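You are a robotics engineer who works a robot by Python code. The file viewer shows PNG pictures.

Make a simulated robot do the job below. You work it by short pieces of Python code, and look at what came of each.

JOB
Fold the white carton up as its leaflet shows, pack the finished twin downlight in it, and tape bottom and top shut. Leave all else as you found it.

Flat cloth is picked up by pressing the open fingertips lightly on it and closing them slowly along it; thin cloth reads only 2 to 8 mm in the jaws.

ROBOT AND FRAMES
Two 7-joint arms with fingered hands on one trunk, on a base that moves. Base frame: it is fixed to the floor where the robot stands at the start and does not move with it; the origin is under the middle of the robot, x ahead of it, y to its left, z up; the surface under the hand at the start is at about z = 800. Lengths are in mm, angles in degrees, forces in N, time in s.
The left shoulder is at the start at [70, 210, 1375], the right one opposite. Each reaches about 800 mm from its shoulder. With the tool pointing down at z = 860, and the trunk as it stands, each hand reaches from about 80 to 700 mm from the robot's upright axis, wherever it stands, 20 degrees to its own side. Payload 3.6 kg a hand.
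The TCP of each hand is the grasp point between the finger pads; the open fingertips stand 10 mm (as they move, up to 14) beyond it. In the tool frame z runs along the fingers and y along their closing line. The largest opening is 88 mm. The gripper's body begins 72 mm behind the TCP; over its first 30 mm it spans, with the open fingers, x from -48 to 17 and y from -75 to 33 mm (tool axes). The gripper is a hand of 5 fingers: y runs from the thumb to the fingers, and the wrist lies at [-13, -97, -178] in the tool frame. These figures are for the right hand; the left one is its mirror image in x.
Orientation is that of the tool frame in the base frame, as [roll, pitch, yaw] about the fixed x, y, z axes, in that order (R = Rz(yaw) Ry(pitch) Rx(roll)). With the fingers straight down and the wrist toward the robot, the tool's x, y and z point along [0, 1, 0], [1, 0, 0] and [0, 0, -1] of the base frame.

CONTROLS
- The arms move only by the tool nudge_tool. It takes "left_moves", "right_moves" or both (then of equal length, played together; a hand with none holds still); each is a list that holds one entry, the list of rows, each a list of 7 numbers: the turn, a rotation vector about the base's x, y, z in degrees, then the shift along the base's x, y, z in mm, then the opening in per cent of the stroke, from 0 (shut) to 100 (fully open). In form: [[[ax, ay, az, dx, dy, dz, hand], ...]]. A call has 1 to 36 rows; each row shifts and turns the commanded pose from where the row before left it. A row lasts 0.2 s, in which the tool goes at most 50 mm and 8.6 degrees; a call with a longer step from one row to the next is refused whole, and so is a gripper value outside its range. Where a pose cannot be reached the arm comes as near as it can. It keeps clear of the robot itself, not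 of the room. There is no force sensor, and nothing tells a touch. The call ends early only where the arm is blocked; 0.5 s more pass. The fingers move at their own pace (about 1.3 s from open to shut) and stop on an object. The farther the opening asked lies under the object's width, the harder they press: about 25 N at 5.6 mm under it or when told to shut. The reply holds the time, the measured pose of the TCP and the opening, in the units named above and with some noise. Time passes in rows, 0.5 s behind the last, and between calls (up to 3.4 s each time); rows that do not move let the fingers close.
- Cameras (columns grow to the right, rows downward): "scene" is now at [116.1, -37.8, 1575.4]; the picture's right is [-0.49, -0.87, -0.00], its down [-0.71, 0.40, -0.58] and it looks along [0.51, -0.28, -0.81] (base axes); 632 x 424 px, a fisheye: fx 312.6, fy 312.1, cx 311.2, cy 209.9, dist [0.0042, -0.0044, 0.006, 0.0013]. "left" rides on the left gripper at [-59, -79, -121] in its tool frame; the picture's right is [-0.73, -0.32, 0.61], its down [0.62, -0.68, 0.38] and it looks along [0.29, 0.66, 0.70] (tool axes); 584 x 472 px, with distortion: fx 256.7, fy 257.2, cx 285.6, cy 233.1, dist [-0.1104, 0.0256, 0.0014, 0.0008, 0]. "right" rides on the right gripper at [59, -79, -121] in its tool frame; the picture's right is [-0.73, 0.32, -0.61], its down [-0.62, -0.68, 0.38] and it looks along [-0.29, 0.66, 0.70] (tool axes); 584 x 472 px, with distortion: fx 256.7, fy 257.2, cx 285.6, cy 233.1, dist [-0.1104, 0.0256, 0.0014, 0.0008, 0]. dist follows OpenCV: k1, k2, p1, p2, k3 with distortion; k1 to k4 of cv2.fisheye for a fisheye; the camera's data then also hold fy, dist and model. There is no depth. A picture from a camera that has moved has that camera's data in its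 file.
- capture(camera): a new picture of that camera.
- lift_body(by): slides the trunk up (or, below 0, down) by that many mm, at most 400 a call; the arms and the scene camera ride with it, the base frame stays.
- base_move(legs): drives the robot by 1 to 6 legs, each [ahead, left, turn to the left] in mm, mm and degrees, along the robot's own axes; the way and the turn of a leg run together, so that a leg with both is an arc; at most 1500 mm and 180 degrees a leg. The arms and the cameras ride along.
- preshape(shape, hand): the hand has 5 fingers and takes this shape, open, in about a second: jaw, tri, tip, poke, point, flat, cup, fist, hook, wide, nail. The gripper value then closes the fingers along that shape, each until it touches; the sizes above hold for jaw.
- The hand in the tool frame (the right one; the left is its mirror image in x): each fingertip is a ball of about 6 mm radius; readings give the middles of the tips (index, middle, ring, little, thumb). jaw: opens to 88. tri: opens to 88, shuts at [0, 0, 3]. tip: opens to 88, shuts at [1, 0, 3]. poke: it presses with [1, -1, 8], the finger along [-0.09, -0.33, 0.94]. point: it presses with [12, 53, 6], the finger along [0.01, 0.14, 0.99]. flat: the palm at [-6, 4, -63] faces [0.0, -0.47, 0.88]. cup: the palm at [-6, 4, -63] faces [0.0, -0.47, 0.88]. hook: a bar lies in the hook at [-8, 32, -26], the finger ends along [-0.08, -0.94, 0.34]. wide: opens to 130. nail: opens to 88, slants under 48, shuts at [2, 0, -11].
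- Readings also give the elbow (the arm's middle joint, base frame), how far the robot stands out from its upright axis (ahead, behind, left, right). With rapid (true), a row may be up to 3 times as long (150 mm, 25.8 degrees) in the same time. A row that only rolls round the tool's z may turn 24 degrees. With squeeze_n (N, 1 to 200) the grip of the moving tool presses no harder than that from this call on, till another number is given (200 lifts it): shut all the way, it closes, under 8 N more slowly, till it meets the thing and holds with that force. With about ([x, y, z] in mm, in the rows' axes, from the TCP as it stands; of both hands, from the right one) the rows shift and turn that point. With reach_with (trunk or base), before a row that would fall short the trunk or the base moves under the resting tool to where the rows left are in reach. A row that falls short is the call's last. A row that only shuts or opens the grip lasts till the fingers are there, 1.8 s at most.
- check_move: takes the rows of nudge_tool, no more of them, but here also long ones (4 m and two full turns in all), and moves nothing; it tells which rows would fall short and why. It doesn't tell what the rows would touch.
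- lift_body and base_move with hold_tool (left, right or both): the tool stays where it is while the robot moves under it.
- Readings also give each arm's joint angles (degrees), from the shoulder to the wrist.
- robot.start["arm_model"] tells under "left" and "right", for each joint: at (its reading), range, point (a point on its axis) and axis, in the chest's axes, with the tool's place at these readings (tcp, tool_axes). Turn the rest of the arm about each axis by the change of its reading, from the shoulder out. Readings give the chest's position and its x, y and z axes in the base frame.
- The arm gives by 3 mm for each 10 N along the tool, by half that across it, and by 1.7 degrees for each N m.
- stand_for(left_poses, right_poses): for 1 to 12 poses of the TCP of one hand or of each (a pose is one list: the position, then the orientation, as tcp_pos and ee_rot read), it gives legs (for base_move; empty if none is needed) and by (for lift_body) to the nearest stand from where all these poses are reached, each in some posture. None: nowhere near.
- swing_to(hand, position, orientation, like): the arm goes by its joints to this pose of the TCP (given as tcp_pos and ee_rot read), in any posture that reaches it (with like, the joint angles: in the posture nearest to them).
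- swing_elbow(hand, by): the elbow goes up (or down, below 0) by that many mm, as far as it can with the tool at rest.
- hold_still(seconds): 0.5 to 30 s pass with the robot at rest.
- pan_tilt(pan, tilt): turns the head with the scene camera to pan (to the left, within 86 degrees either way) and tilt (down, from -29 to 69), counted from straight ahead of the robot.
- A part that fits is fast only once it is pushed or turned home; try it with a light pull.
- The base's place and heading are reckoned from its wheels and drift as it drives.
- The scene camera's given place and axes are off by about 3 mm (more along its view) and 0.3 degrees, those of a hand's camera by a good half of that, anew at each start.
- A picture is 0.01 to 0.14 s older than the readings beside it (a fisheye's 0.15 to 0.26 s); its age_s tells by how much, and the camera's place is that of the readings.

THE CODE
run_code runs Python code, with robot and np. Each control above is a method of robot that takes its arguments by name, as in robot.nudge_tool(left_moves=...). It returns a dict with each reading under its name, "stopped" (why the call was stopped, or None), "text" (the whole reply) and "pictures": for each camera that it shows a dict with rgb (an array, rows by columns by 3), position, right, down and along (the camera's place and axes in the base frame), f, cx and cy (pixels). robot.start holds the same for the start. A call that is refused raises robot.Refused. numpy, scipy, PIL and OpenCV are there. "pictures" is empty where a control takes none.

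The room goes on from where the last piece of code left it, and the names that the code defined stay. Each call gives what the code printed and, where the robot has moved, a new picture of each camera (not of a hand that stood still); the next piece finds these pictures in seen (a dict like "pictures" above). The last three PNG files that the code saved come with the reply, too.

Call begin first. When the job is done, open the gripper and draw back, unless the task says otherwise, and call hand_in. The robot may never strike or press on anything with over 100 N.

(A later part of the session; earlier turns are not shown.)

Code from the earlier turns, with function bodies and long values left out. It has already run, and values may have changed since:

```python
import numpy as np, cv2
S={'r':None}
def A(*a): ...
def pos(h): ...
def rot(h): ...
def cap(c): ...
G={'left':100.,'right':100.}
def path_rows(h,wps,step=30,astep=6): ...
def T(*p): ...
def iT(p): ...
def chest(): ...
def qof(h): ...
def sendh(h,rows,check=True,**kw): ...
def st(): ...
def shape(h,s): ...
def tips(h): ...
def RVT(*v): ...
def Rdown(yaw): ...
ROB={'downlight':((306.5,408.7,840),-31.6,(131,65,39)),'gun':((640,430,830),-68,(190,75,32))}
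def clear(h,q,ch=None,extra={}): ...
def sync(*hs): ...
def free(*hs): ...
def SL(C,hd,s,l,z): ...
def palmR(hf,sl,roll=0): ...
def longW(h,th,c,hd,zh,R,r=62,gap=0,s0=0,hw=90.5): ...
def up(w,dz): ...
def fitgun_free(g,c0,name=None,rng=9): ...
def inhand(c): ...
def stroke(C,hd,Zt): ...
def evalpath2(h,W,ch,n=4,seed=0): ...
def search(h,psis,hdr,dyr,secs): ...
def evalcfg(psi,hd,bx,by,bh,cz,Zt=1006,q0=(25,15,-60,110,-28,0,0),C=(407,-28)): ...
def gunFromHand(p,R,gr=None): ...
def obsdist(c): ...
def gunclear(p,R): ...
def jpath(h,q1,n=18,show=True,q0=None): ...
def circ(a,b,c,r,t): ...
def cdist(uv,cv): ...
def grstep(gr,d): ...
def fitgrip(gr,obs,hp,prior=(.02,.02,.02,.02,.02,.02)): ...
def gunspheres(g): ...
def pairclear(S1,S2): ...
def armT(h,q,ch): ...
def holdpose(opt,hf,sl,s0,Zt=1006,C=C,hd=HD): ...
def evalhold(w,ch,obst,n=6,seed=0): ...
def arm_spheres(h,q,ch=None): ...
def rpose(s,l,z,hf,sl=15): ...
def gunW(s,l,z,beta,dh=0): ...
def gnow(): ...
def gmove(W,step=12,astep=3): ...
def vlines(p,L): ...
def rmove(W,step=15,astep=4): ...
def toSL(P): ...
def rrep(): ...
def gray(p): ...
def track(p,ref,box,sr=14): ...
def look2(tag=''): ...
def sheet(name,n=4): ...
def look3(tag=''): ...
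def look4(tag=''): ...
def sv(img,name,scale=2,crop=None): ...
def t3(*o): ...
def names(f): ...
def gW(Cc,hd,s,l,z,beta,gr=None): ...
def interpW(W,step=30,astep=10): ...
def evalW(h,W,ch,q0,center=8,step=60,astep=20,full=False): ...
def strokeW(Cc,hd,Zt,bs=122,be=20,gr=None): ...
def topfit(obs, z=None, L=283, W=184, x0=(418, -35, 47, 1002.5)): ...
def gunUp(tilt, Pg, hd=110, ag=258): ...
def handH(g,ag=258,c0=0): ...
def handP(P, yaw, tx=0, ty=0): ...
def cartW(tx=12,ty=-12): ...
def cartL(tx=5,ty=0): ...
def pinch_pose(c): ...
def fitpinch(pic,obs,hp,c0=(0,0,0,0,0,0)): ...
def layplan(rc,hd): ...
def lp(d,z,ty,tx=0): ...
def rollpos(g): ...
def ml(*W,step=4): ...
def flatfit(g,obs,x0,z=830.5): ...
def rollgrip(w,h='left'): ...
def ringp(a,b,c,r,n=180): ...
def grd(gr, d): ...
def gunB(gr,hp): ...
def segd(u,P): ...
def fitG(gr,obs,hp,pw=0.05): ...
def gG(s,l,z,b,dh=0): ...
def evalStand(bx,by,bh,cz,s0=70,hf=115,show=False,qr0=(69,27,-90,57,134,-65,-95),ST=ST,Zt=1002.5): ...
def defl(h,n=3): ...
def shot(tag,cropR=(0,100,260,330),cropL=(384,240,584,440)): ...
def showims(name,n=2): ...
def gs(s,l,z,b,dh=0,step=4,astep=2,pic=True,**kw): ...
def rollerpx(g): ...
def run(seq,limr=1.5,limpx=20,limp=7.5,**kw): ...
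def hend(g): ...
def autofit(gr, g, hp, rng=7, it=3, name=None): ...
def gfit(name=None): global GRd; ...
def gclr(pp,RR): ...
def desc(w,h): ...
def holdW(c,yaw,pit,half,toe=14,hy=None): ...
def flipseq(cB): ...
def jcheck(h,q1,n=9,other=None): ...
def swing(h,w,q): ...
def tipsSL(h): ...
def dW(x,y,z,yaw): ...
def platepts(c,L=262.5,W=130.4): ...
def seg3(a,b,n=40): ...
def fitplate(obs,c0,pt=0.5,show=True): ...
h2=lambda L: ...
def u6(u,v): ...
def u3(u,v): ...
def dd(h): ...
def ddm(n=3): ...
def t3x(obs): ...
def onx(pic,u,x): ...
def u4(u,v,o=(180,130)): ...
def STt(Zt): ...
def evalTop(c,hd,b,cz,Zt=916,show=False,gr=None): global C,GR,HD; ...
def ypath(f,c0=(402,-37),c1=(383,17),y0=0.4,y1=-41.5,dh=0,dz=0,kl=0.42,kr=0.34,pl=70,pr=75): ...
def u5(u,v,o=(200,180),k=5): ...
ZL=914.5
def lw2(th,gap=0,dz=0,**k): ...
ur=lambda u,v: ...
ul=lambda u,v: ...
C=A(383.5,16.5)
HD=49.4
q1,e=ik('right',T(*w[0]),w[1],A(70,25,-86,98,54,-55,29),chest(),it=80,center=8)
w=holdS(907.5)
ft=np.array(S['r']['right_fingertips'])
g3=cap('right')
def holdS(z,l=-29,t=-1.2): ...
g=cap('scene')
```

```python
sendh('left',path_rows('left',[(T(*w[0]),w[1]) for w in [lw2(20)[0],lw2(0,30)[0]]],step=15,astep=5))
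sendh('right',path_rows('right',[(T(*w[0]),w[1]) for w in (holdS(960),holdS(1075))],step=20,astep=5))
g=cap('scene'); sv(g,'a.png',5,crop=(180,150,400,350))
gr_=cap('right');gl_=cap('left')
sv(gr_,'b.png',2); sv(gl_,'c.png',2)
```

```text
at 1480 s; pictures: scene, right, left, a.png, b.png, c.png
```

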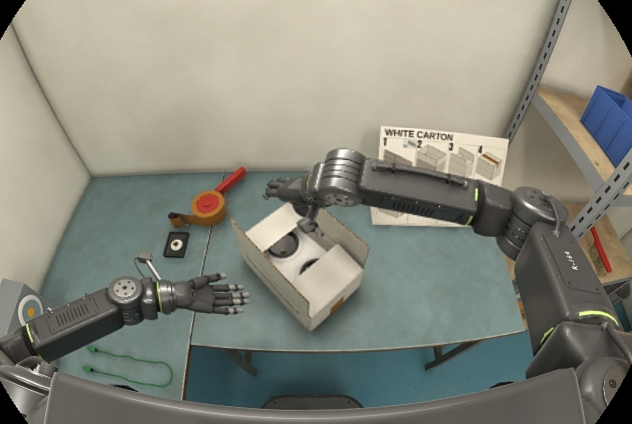

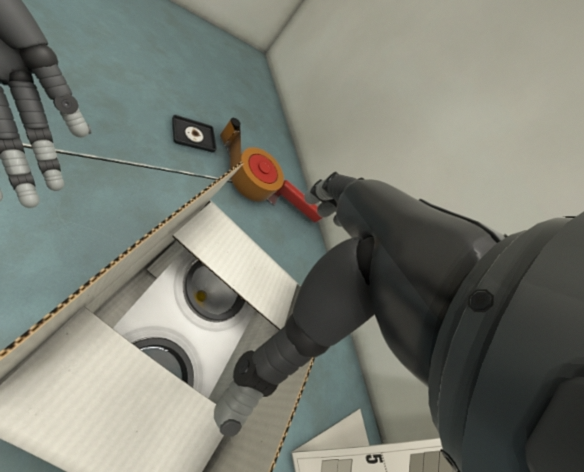

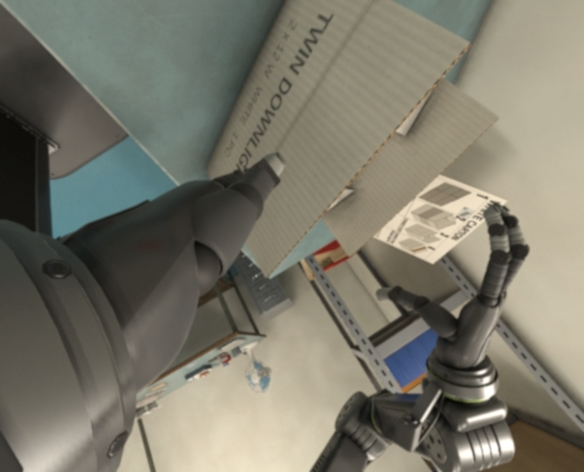

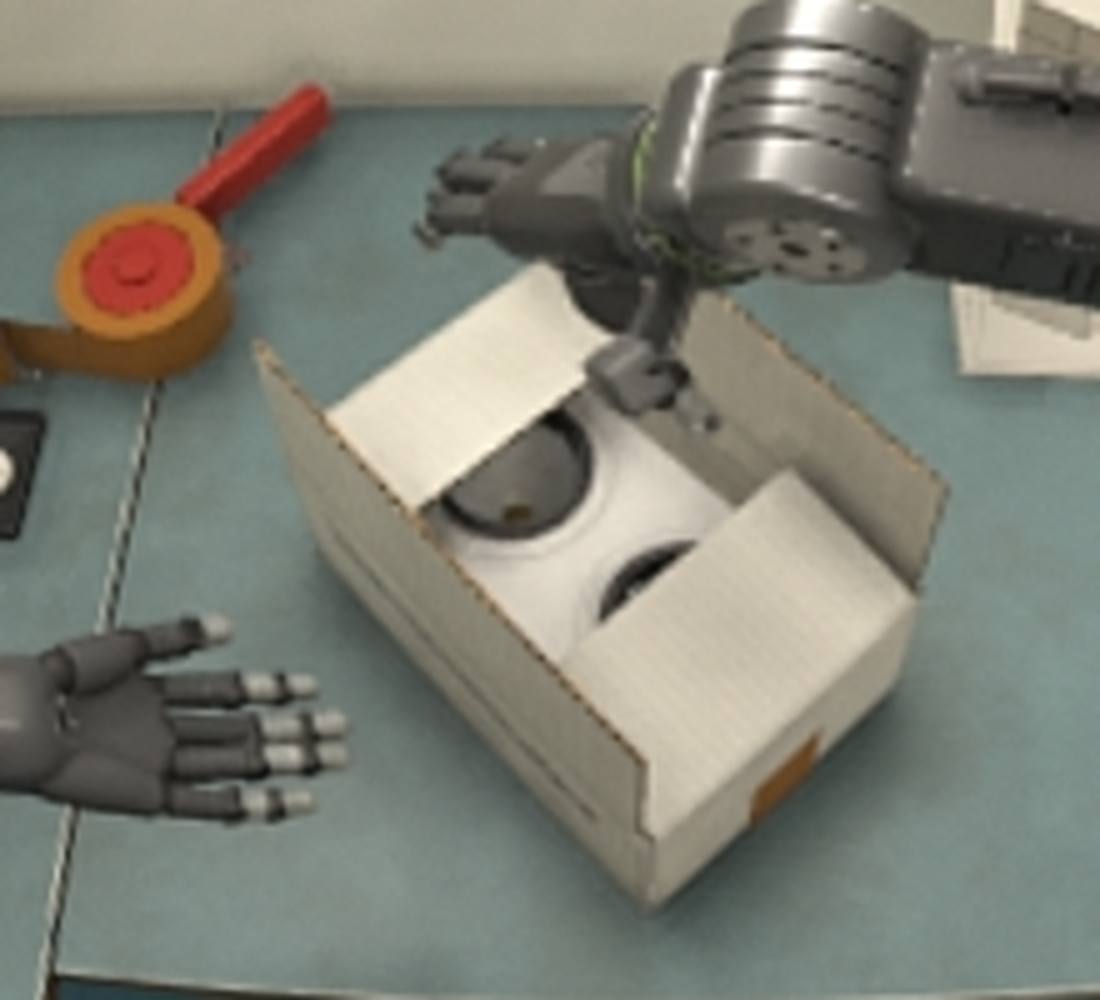

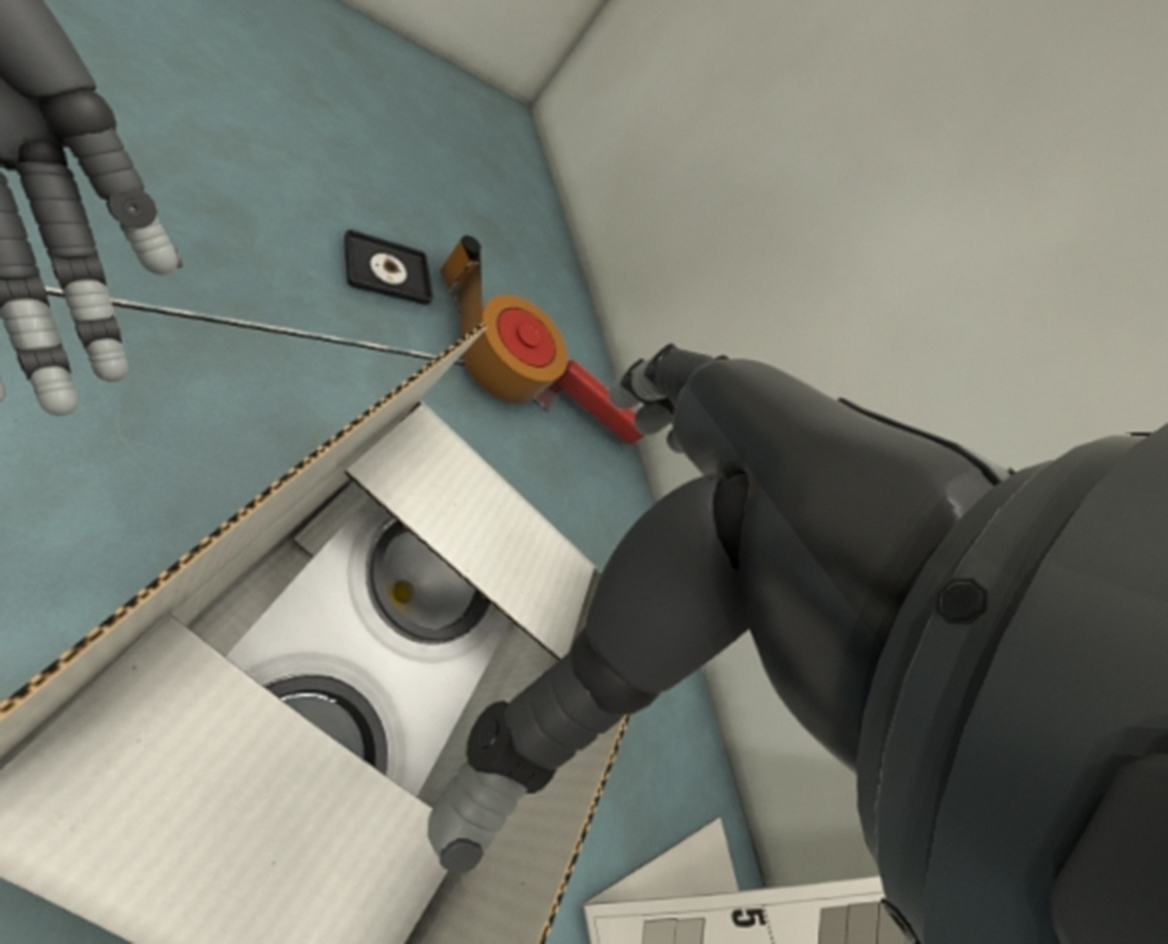

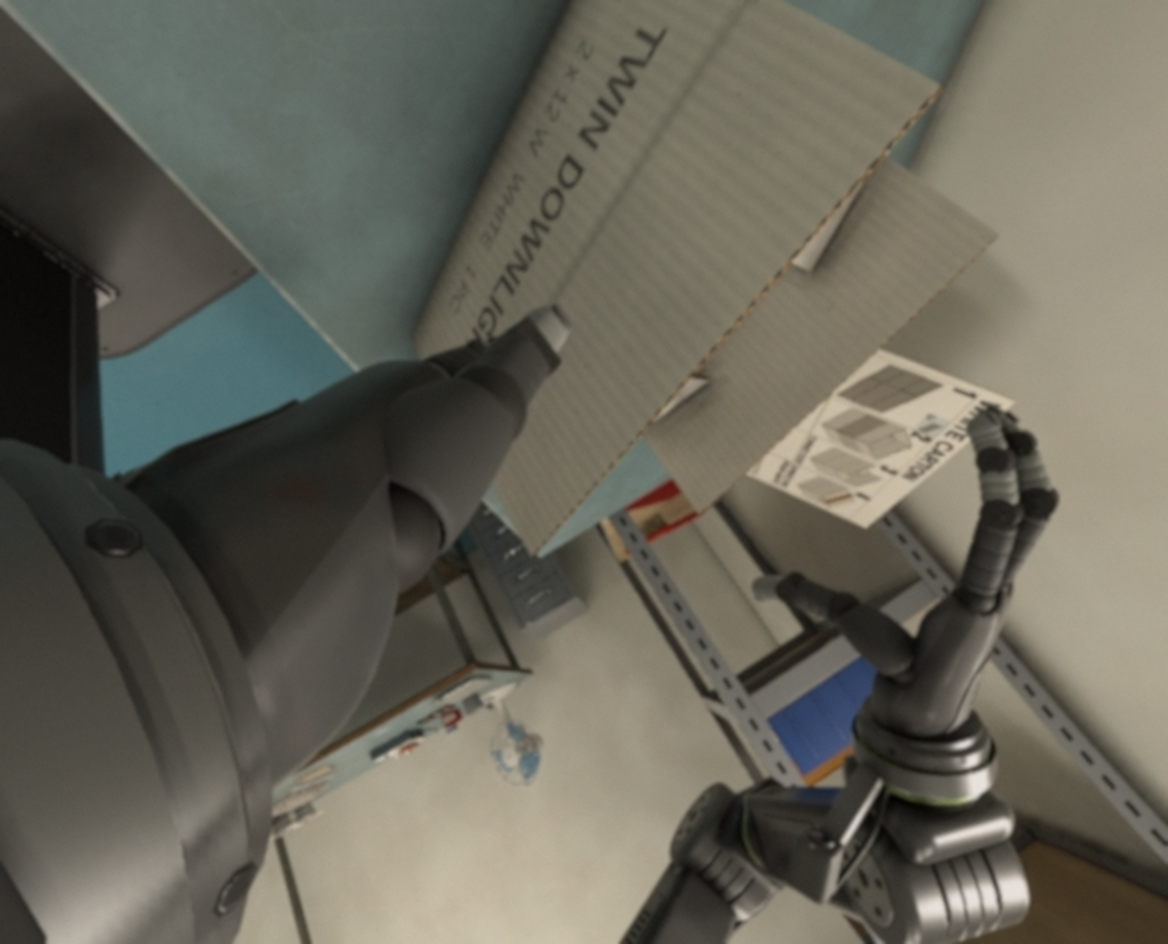

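```python
uh=lambda u,v:u5(u,v,(180,150),5); u2=lambda u,v:u5(u,v,(0,0),2)
x0=topfit([(g,[uh(642,763),uh(258,342),uh(543,148),uh(948,487)])],z=998,L=278,W=181,x0=(410,0,45,998))
x2=topfit([(gl_,[u2(536,556),u2(938,90),u2(997,236),u2(699,513)])],z=1002.5,L=278,W=181,x0=(410,0,45,1002))
```

```text
top [417.9  -7.7  42.8 997.8] res [ 0.5 -0.9 -1.5 -0.6  0.   0.2  0.8  1.1 -0.2]
top [ 415.4  -15.8   43.1 1004.1] res [ 1.3 -0.8 -0.6 -0.9 -1.3  0.3  0.2  1.   1.6]
at 1480 s; pictures: none, as the robot has not moved
```

```python
C=A(415,-10.5);HD=43.0;ROB['carton']=((415,-10.5,902),HD,(142,92.5,101))
def holdS(z,l=-25,t=-0.3):
    xv=SL((0,0),HD,0,1,0)
    return (SL(C,HD,0,l,z),RVT(*(xv*t))@Rdown(HD))
sendh('right',path_rows('right',[(T(*w[0]),w[1]) for w in (holdS(1040),holdS(950))],step=20,astep=5))
sendh('right',path_rows('right',[(T(*w[0]),w[1]) for w in (holdS(900),)],step=8,astep=5))
print(toSL(tips('right')).tolist(),dd('right'))
for z in (895,892,889,886.5):
    sendh('right',path_rows('right',[(T(*w[0]),w[1]) for w in (holdS(z),)],step=4,astep=5))
    d=dd('right'); print(z,toSL(tips('right'))[[1,4]].tolist(),d,S['r']['right_opening'])
    if d[0][2]>3.5: break
g=cap('scene'); sv(g,'a.png',5,crop=(180,150,400,350))
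```

```text
[[69.0, -16.8, 916.0], [70.8, -33.5, 915.1], [70.4, -46.5, 917.8], [64.7, -62.1, 934.8], [-72.1, -23.1, 916.8]] (array([-1.4,  1.1,  2.6]), array([ 0.1, -0.1, -0.1]))
895 [[70.8, -33.7, 908.8], [-71.4, -23.6, 908.7]] (array([-0.4,  0.6,  1.6]), array([ 0.1, -0.2, -0.1])) 129.4
892 [[70.9, -32.7, 905.9], [-71.1, -23.2, 906.1]] (array([-1.1,  1.3,  1.7]), array([ 0.1, -0.2, -0.1])) 129.4
889 [[71.6, -33.7, 904.3], [-71.2, -23.9, 903.5]] (array([-0.7,  0.8,  2.2]), array([ 0.1, -0.3, -0.1])) 130.1
886.5 [[71.8, -33.6, 904.3], [-70.9, -23.5, 902.5]] (array([-0.6,  1.2,  4.2]), array([ 0.4, -0.6, -0.2])) 129.5
at 1487 s; pictures: scene, right, a.png
```

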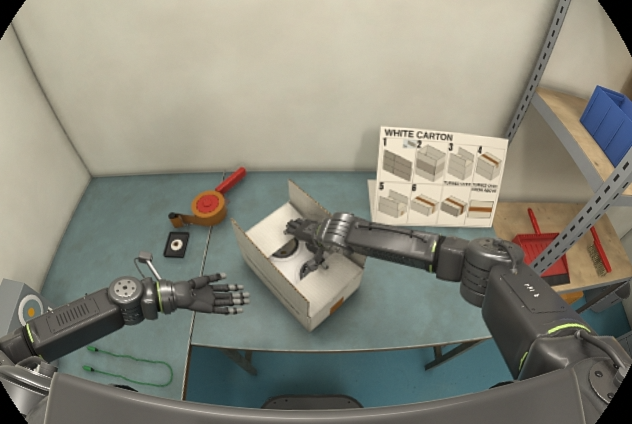

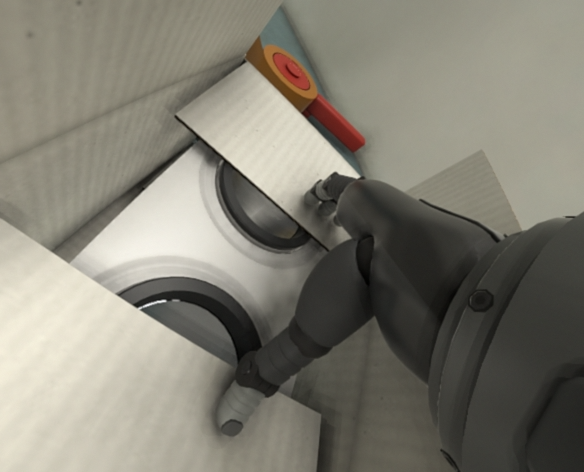

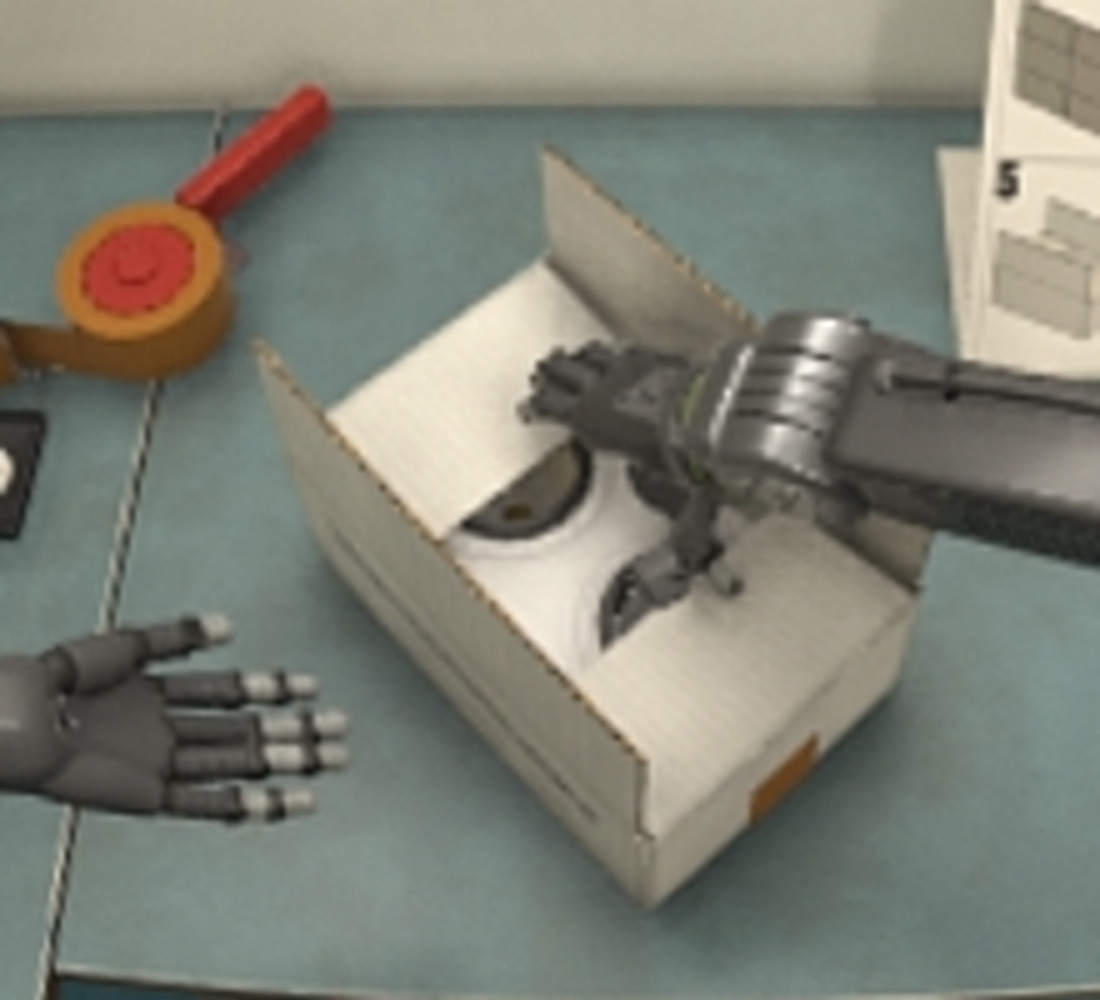

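```python
sendh('right',path_rows('right',[(T(*w[0]),w[1]) for w in (holdS(885.5),)],step=4,astep=5))
sendh('left',path_rows('left',[(T(*w[0]),w[1]) for w in [lw2(0,15)[0]]],step=15,astep=5))
for seq_ in ((0,10,18),(25,30)):
    sendh('left',path_rows('left',[(T(*w[0]),w[1]) for w in [lw2(t)[0] for t in seq_]],step=6,astep=5))
    print(seq_,dd('left'),dd('right'))
g=cap('scene'); sv(g,'a.png',5,crop=(180,150,400,350))
```

```text
(0, 10, 18) (array([-2. ,  2.6, -1.9]), array([ 0.4,  1. , -0.2])) (array([-1.1,  1.2,  5.3]), array([ 0.6, -0.9, -0.1]))
(25, 30) (array([-0.8,  2.3, -1.2]), array([ 0.5,  1.5, -0.2])) (array([-1.2,  1.1,  5.3]), array([ 0.6, -0.9, -0.1]))
at 1493 s; pictures: scene, left, a.png
```

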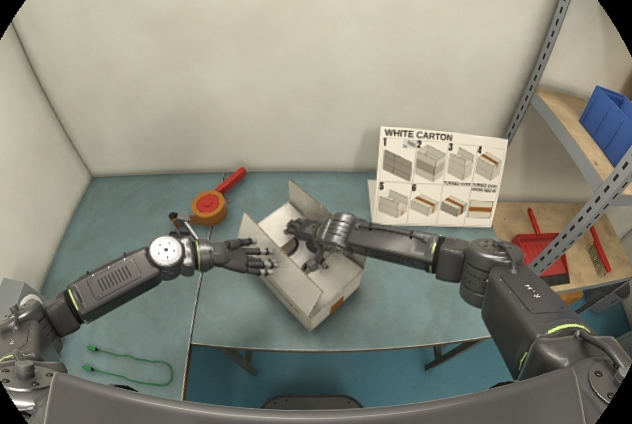

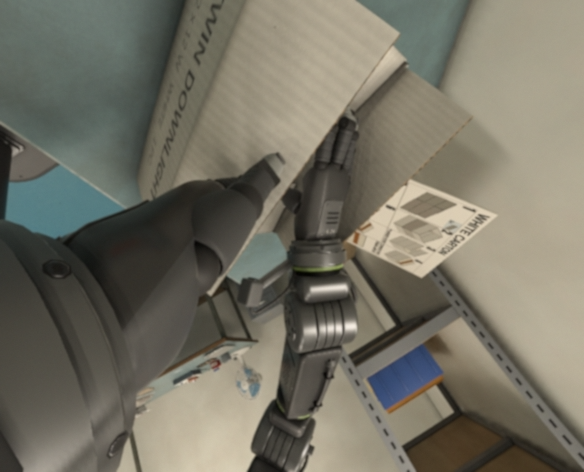

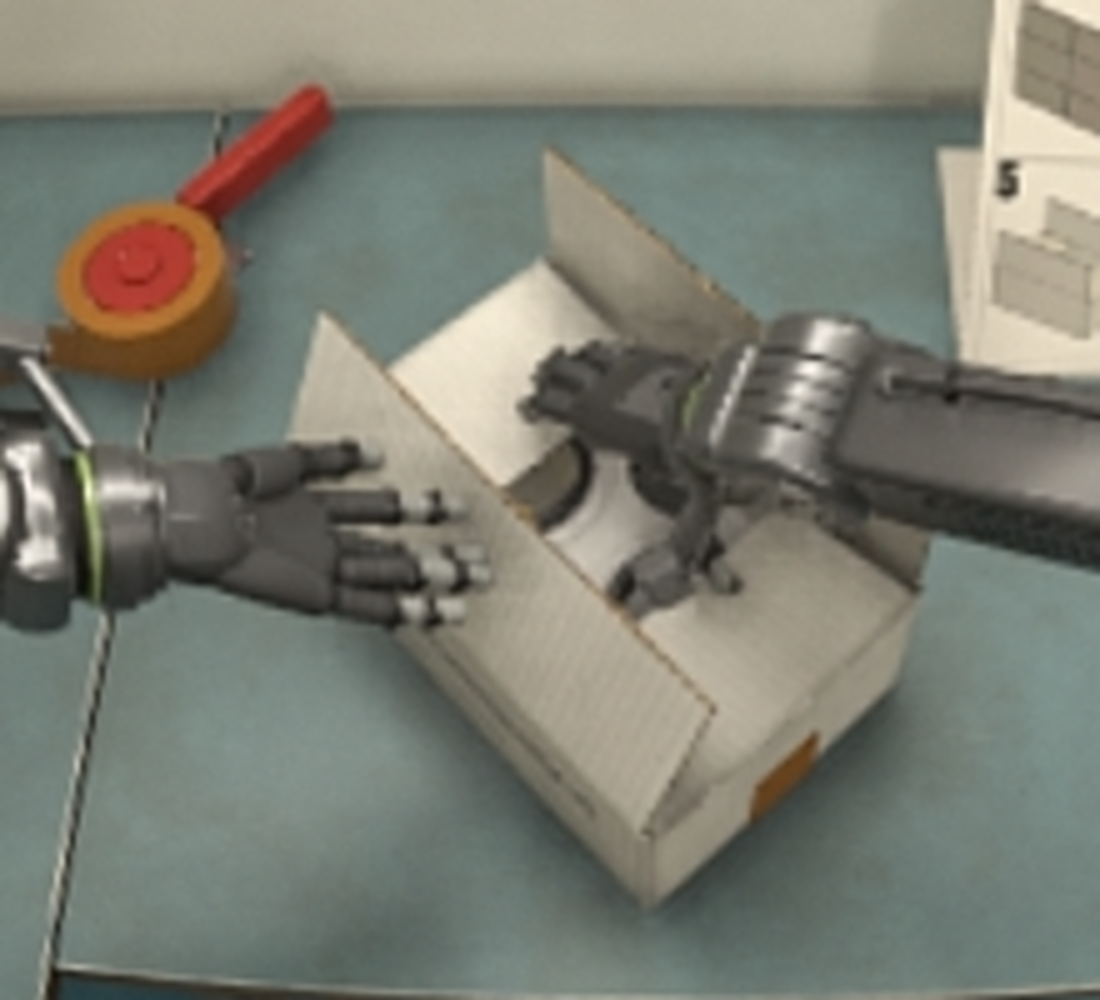

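```python
g3=cap('right'); sv(g3,'b.png',1.2)
for t in (37,44,52):
    sendh('left',path_rows('left',[(T(*w[0]),w[1]) for w in [lw2(t)[0]]],step=5,astep=5))
    dl,dr=dd('left'),dd('right');print(t,dl,dr)
    if np.linalg.norm(dl[1])>2.3 or np.linalg.norm(dr[1]-A(.6,-.9,-.1))>0.7: print('guard');break
g=cap('scene'); sv(g,'a.png',5,crop=(180,150,400,350))
g3=cap('right'); sv(g3,'c.png',1.2)
```

```text
37 (array([-1.2,  3. , -2. ]), array([ 0.5,  1.6, -0.3])) (array([-0.8,  0.9,  5.3]), array([ 0.6, -0.9, -0.2]))
44 (array([-1.1,  2.3, -0.8]), array([ 0.6,  1.2, -0.2])) (array([-1. ,  1.1,  5.3]), array([ 0.7, -0.9, -0.2]))
52 (array([-1.2,  2.8, -0.7]), array([ 0.7,  1.1, -0.2])) (array([-1. ,  1.1,  5.3]), array([ 0.7, -0.9, -0.2]))
at 1496 s; pictures: scene, left, b.png, a.png, c.png
```

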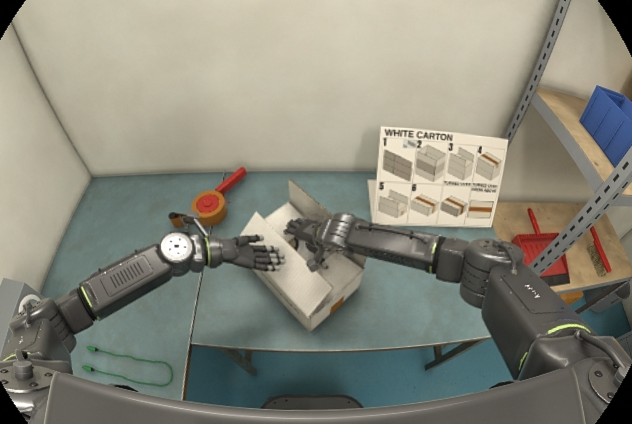

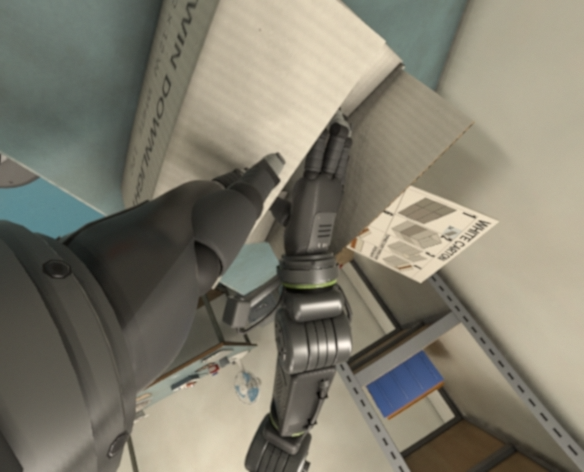

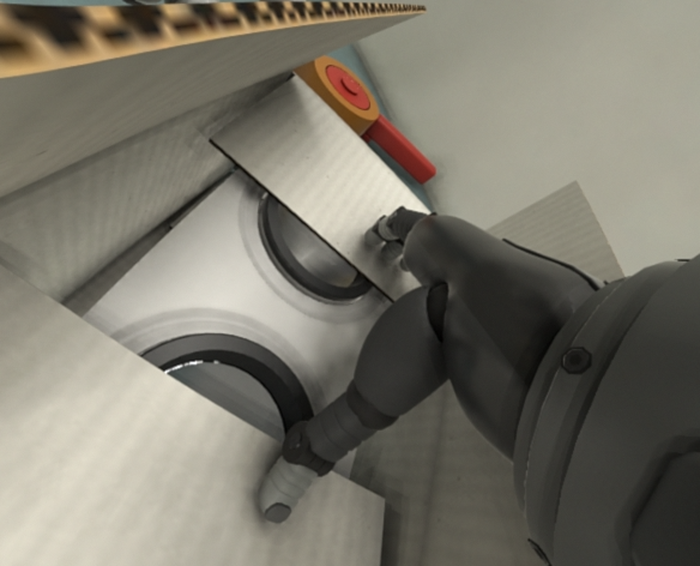

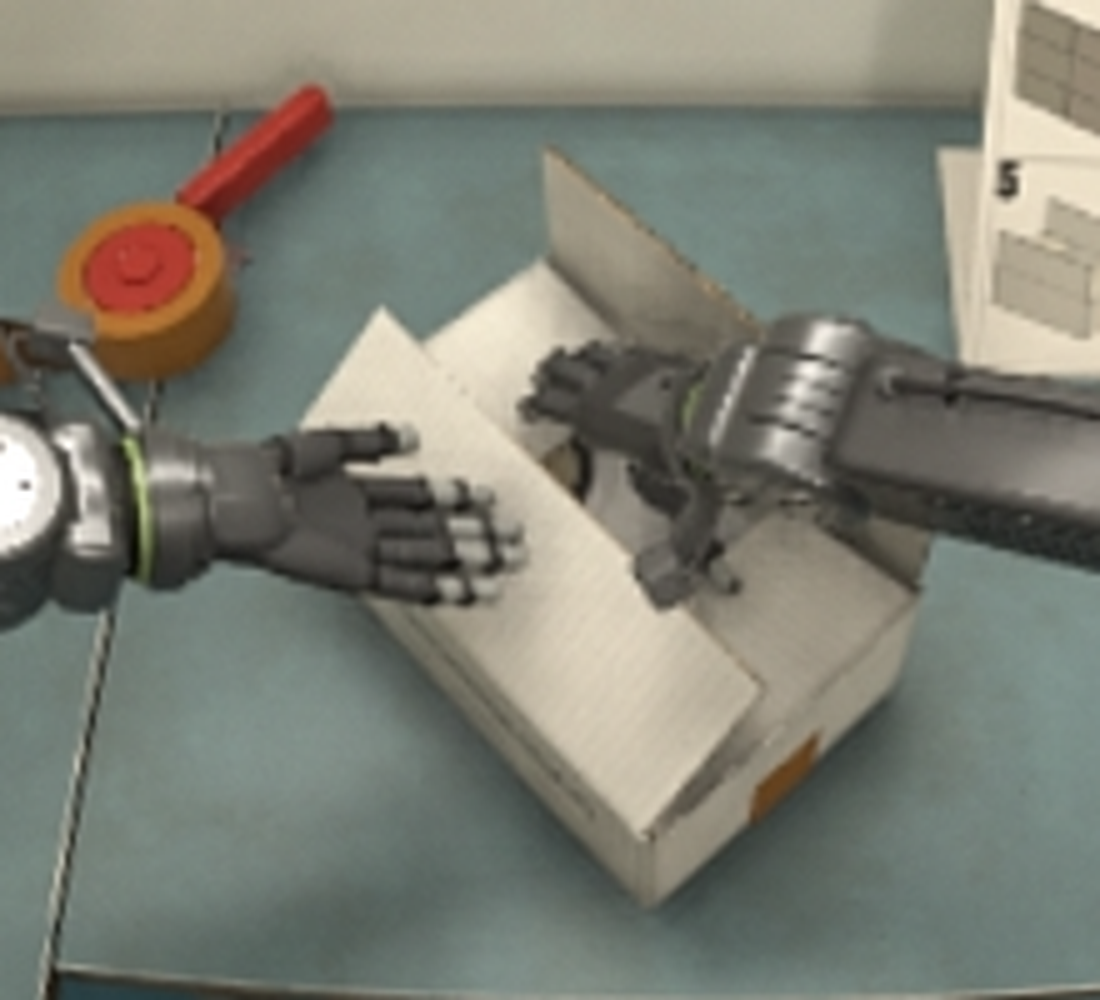

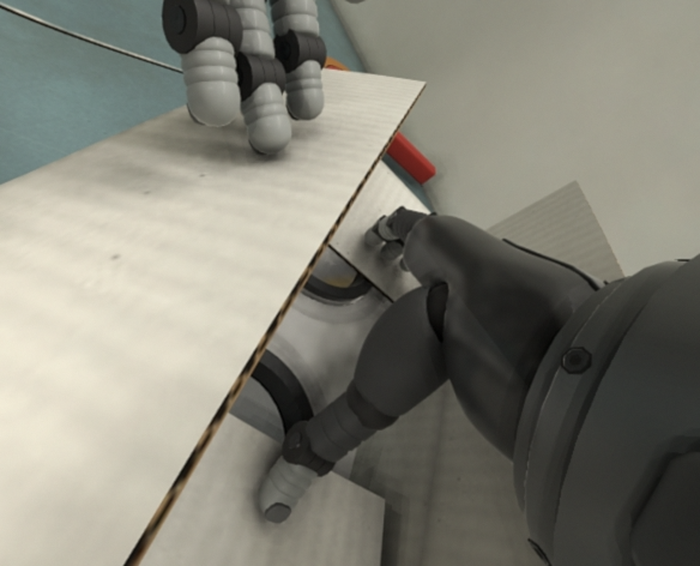

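```python
for t in (62,72,81,87,91,94):
    sendh('left',path_rows('left',[(T(*w[0]),w[1]) for w in [lw2(t)[0]]],step=5,astep=5))
    dl,dr=dd('left'),dd('right');print(t,dl,dr,toSL(tips('left'))[1].tolist())
    if np.linalg.norm(dl[1])>2.3 or dl[0][2]>3.5 or np.linalg.norm(dr[1]-A(.6,-.9,-.1))>0.7: print('guard');break
g=cap('scene'); sv(g,'a.png',5,crop=(180,150,400,350))
g3=cap('right'); sv(g3,'c.png',1.2)
```

```text
62 (array([-1.1,  1.5,  0. ]), array([ 0.4,  0.7, -0.2])) (array([-0.8,  1. ,  5.5]), array([ 0.6, -0.8, -0.2])) [-4.0, 41.6, 951.7]
72 (array([0.2, 1.3, 0.8]), array([ 0.3,  0.8, -0.3])) (array([-0.7,  1. ,  5.3]), array([ 0.7, -0.9, -0.1])) [-2.6, 34.4, 945.3]
81 (array([ 1.1, -0.6,  0.9]), array([-0.2,  0.5, -0.1])) (array([-0.8,  0.7,  5.6]), array([ 0.8, -1.2, -0.2])) [-0.8, 32.8, 932.7]
87 (array([0.9, 0.8, 0.9]), array([-0.2,  0.5, -0.2])) (array([-0.9,  1.3,  5.5]), array([ 0.7, -0.9, -0.2])) [-0.2, 31.3, 925.6]
91 (array([1.1, 0.7, 1.1]), array([-0.1,  0.5, -0.2])) (array([-0.8,  1. ,  5.3]), array([ 0.6, -0.8, -0.2])) [0.9, 26.9, 922.5]
94 (array([1.4, 0.9, 1.1]), array([ 0. ,  0.4, -0.2])) (array([-1. ,  0.9,  5.2]), array([ 0.7, -0.9, -0.3])) [1.6, 26.9, 921.4]
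at 1502 s; pictures: scene, left, a.png, c.png
```

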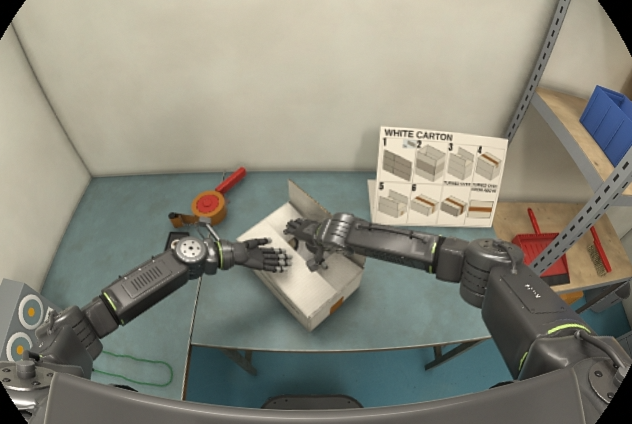

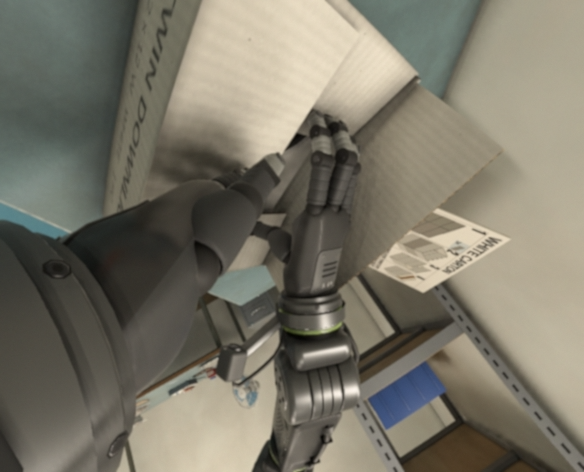

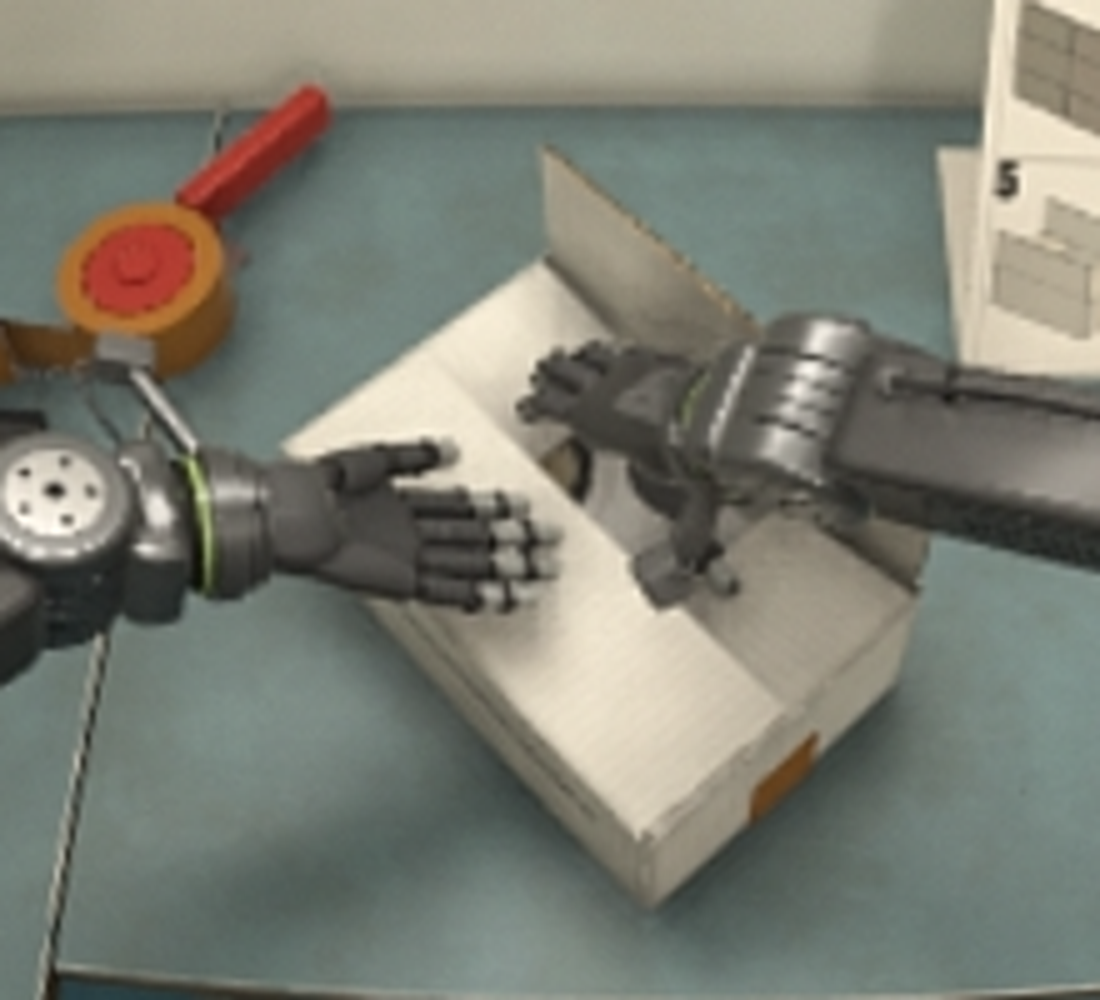

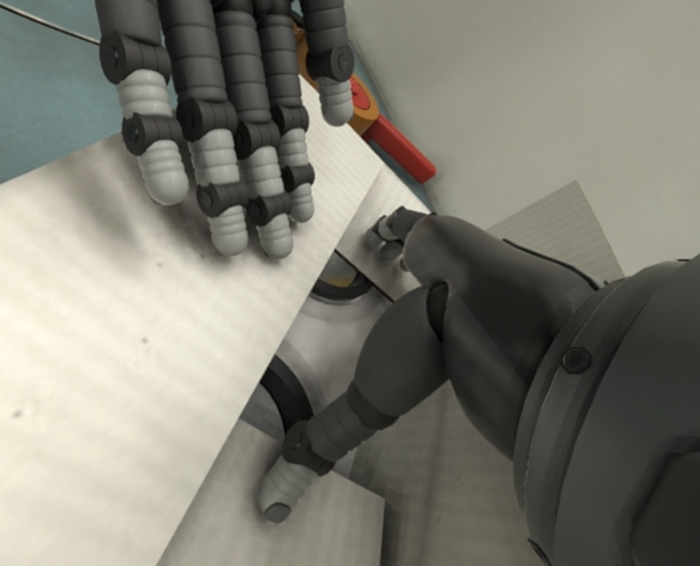

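```python
wL=lw2(94)[0]
for dz in (-3,-5.5,-7.5,-9.5):
    sendh('left',path_rows('left',[(T(*up(wL,dz)[0]),wL[1])],step=3,astep=5))
    dl=dd('left');print(dz,dl,toSL(tips('left'))[1].tolist())
    if np.linalg.norm(dl[1])>1.3 or dl[0][2]>4.0: break
dzL=dz
sendh('right',path_rows('right',[(T(*w[0]),w[1]) for w in (holdS(915,-27),)],step=6,astep=5))
sendh('right',path_rows('right',[(T(*w[0]),w[1]) for w in (holdS(960,-29),holdS(1085,-40))],step=18,astep=5))
print(dd('left'))
st()
g=cap('scene'); sv(g,'a.png',5,crop=(180,150,400,350))
```

```text
-3 (array([ 0.7, -0.6,  2.9]), array([ 0. ,  0.4, -0.2])) [-1.7, 24.9, 922.2]
-5.5 (array([-0.1, -0.2,  3.6]), array([-0. ,  0.3, -0.1])) [-0.5, 25.1, 921.4]
-7.5 (array([2.3, 0.3, 4.4]), array([-0.3,  0.3,  0. ])) [1.8, 27.6, 919.9]
(array([1.6, 0.5, 5.7]), array([-0.4,  0.4, -0.1]))
left T [ 402.    23.8 1005.7] z [ 0.36 -0.89  0.3 ] y [ 0.1  -0.28 -0.96] open 0.0 flat q [ 25  41 -56  86 127 -30  89] elbT [  89.  345. 1157.]
right T [ 439.3  -37.9 1086.5] z [ 0.01  0.   -1.  ] y [0.73 0.68 0.01] open 129.7 wide q [ 70  28 -84  97  54 -55  31] elbT [ 241. -374. 1282.]
baseT [-98.95 -43.61] hd 0.1 chest z 1374.1 t 1508.4
at 1508 s; pictures: scene, right, a.png
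```

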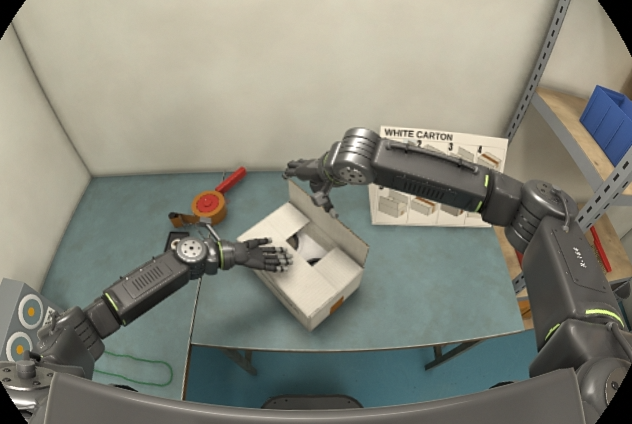

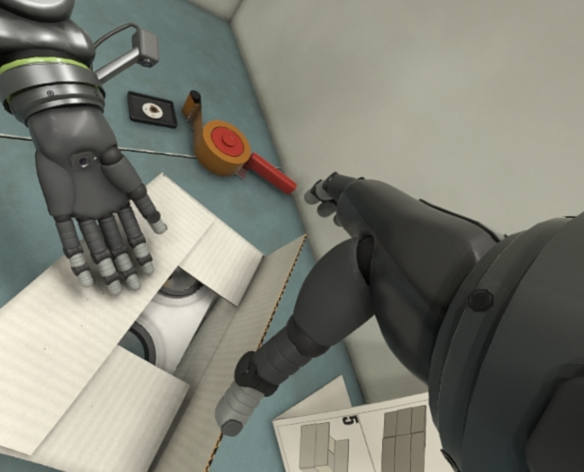

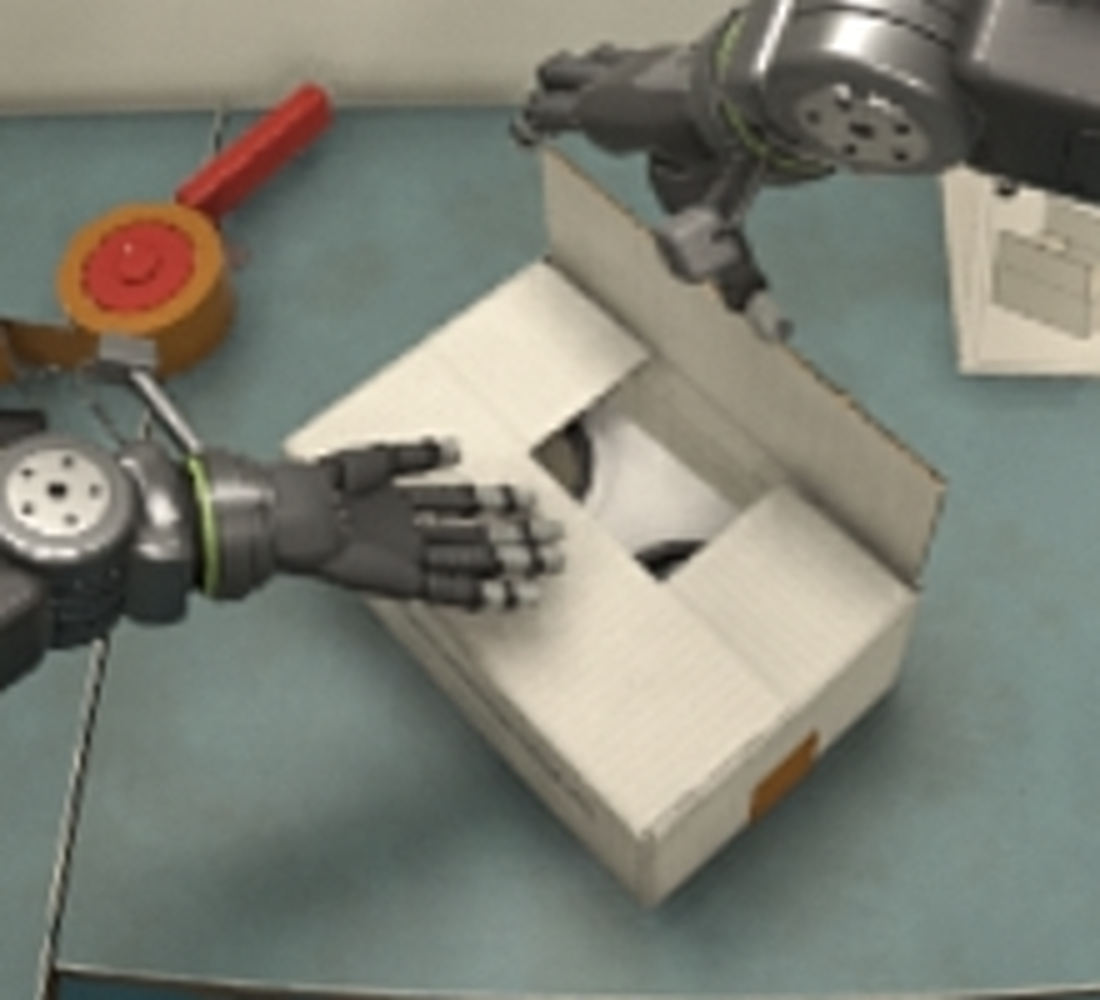

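```python
dzL=-6.2
sendh('left',path_rows('left',[(T(*up(wL,dzL)[0]),wL[1])],step=3,astep=5)); print(dd('left'))
shape('right','flat'); G['right']=100.0
ch=chest()
for hf,sl,s0 in ((88,52,0),(88,52,-25),(82,52,-15),(82,48,-15),(95,52,-15)):
    R=palmR(hf,sl,180)
    W=[up(longW('right',0,C,HD,ZL,R,gap=40,s0=s0),90),longW('right',0,C,HD,ZL,R,gap=20,s0=s0)]+[longW('right',t,C,HD,ZL,R,s0=s0) for t in (0,30,60,90)]
    res=evalW('right',W,ch,A(62,23,-59,57,118,-65,105),full=True)
    print(hf,sl,s0,'err',round(max(r[1] for r in res),1),'marg',round(min(r[2] for r in res)),'leaf',min([k[0] for r in res for k in clear('right',r[0],ch) if k[1]=='leaf']),np.round(res[0][0]).astype(int),np.round(res[2][0]).astype(int),np.round(W[1][0]))
```

```text
(array([1.8, 0.3, 4.6]), array([-0.3,  0.3,  0. ]))
88 52 0 err 0.0 marg 5 leaf 121 [ 64  20 -56  39 120 -74  93] [ 61   9 -49  17 114 -76  76] [ 537.  -86. 1066.]
88 52 -25 err 0.0 marg 9 leaf 136 [ 61  27 -56  50 121 -72  96] [ 54  19 -53  38 118 -71  84] [ 519. -103. 1066.]
82 52 -15 err 0.0 marg 15 leaf 139 [ 58  27 -53  55 116 -66 102] [ 51  21 -49  44 113 -65  90] [ 530.  -99. 1066.]
82 48 -15 err 0.0 marg 13 leaf 136 [ 56  27 -49  53 118 -68  99] [ 50  19 -45  41 115 -68  86] [ 528. -104. 1066.]
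95 52 -15 err 4.2 marg 2 leaf 126 [ 71  20 -76  32 139 -79  83] [ 67  10 -99  13 162 -79  67] [ 520.  -93. 1066.]
at 1510 s; pictures: scene, right
```

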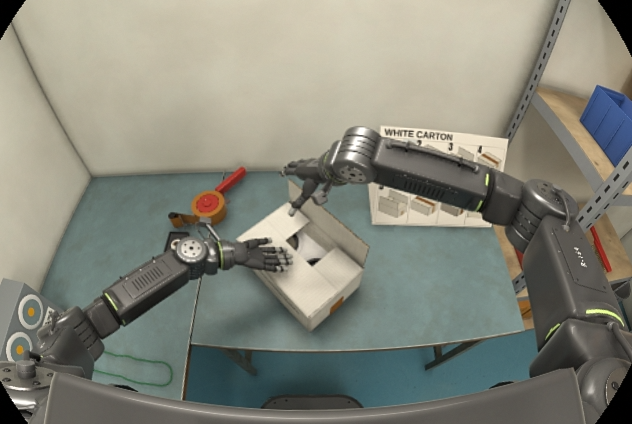

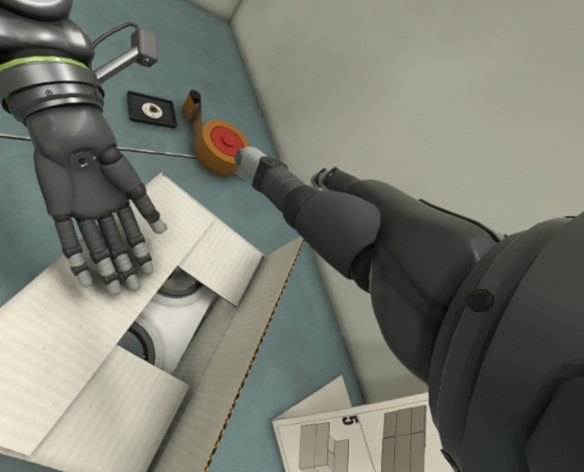

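```python
RR2=palmR(84,52,180)
def rw(t,gap=0,dz=0): return up(longW('right',t,C,HD,ZL,RR2,gap=gap,s0=-15),dz)
W=[up((iT(pos('right')),rot('right')),40),rw(0,40,95),rw(0,22)]
print(np.round(evalW('right',[(iT(pos('right')),rot('right'))]+W,chest(),qof('right')),1))
sendh('right',path_rows('right',[(T(*w[0]),w[1]) for w in W[:2]],step=20,astep=6))
sendh('right',path_rows('right',[(T(*w[0]),w[1]) for w in W[2:]],step=15,astep=6))
print(toSL(tips('right')).tolist(),np.round(qof('right')),dd('left'))
g=cap('scene'); sv(g,'a.png',5,crop=(200,130,420,330))
```

```text
[  0.   11.5 194.4]
[[25.4, -152.8, 983.7], [15.7, -135.5, 976.1], [-0.4, -125.1, 981.9], [-23.0, -119.9, 998.2], [21.7, -187.5, 1013.2]] [ 53.  21. -55.  42. 118. -66.  88.] (array([ 2. , -0.5,  3.5]), array([-0.3,  0.2,  0. ]))
at 1519 s; pictures: scene, right, a.png
```

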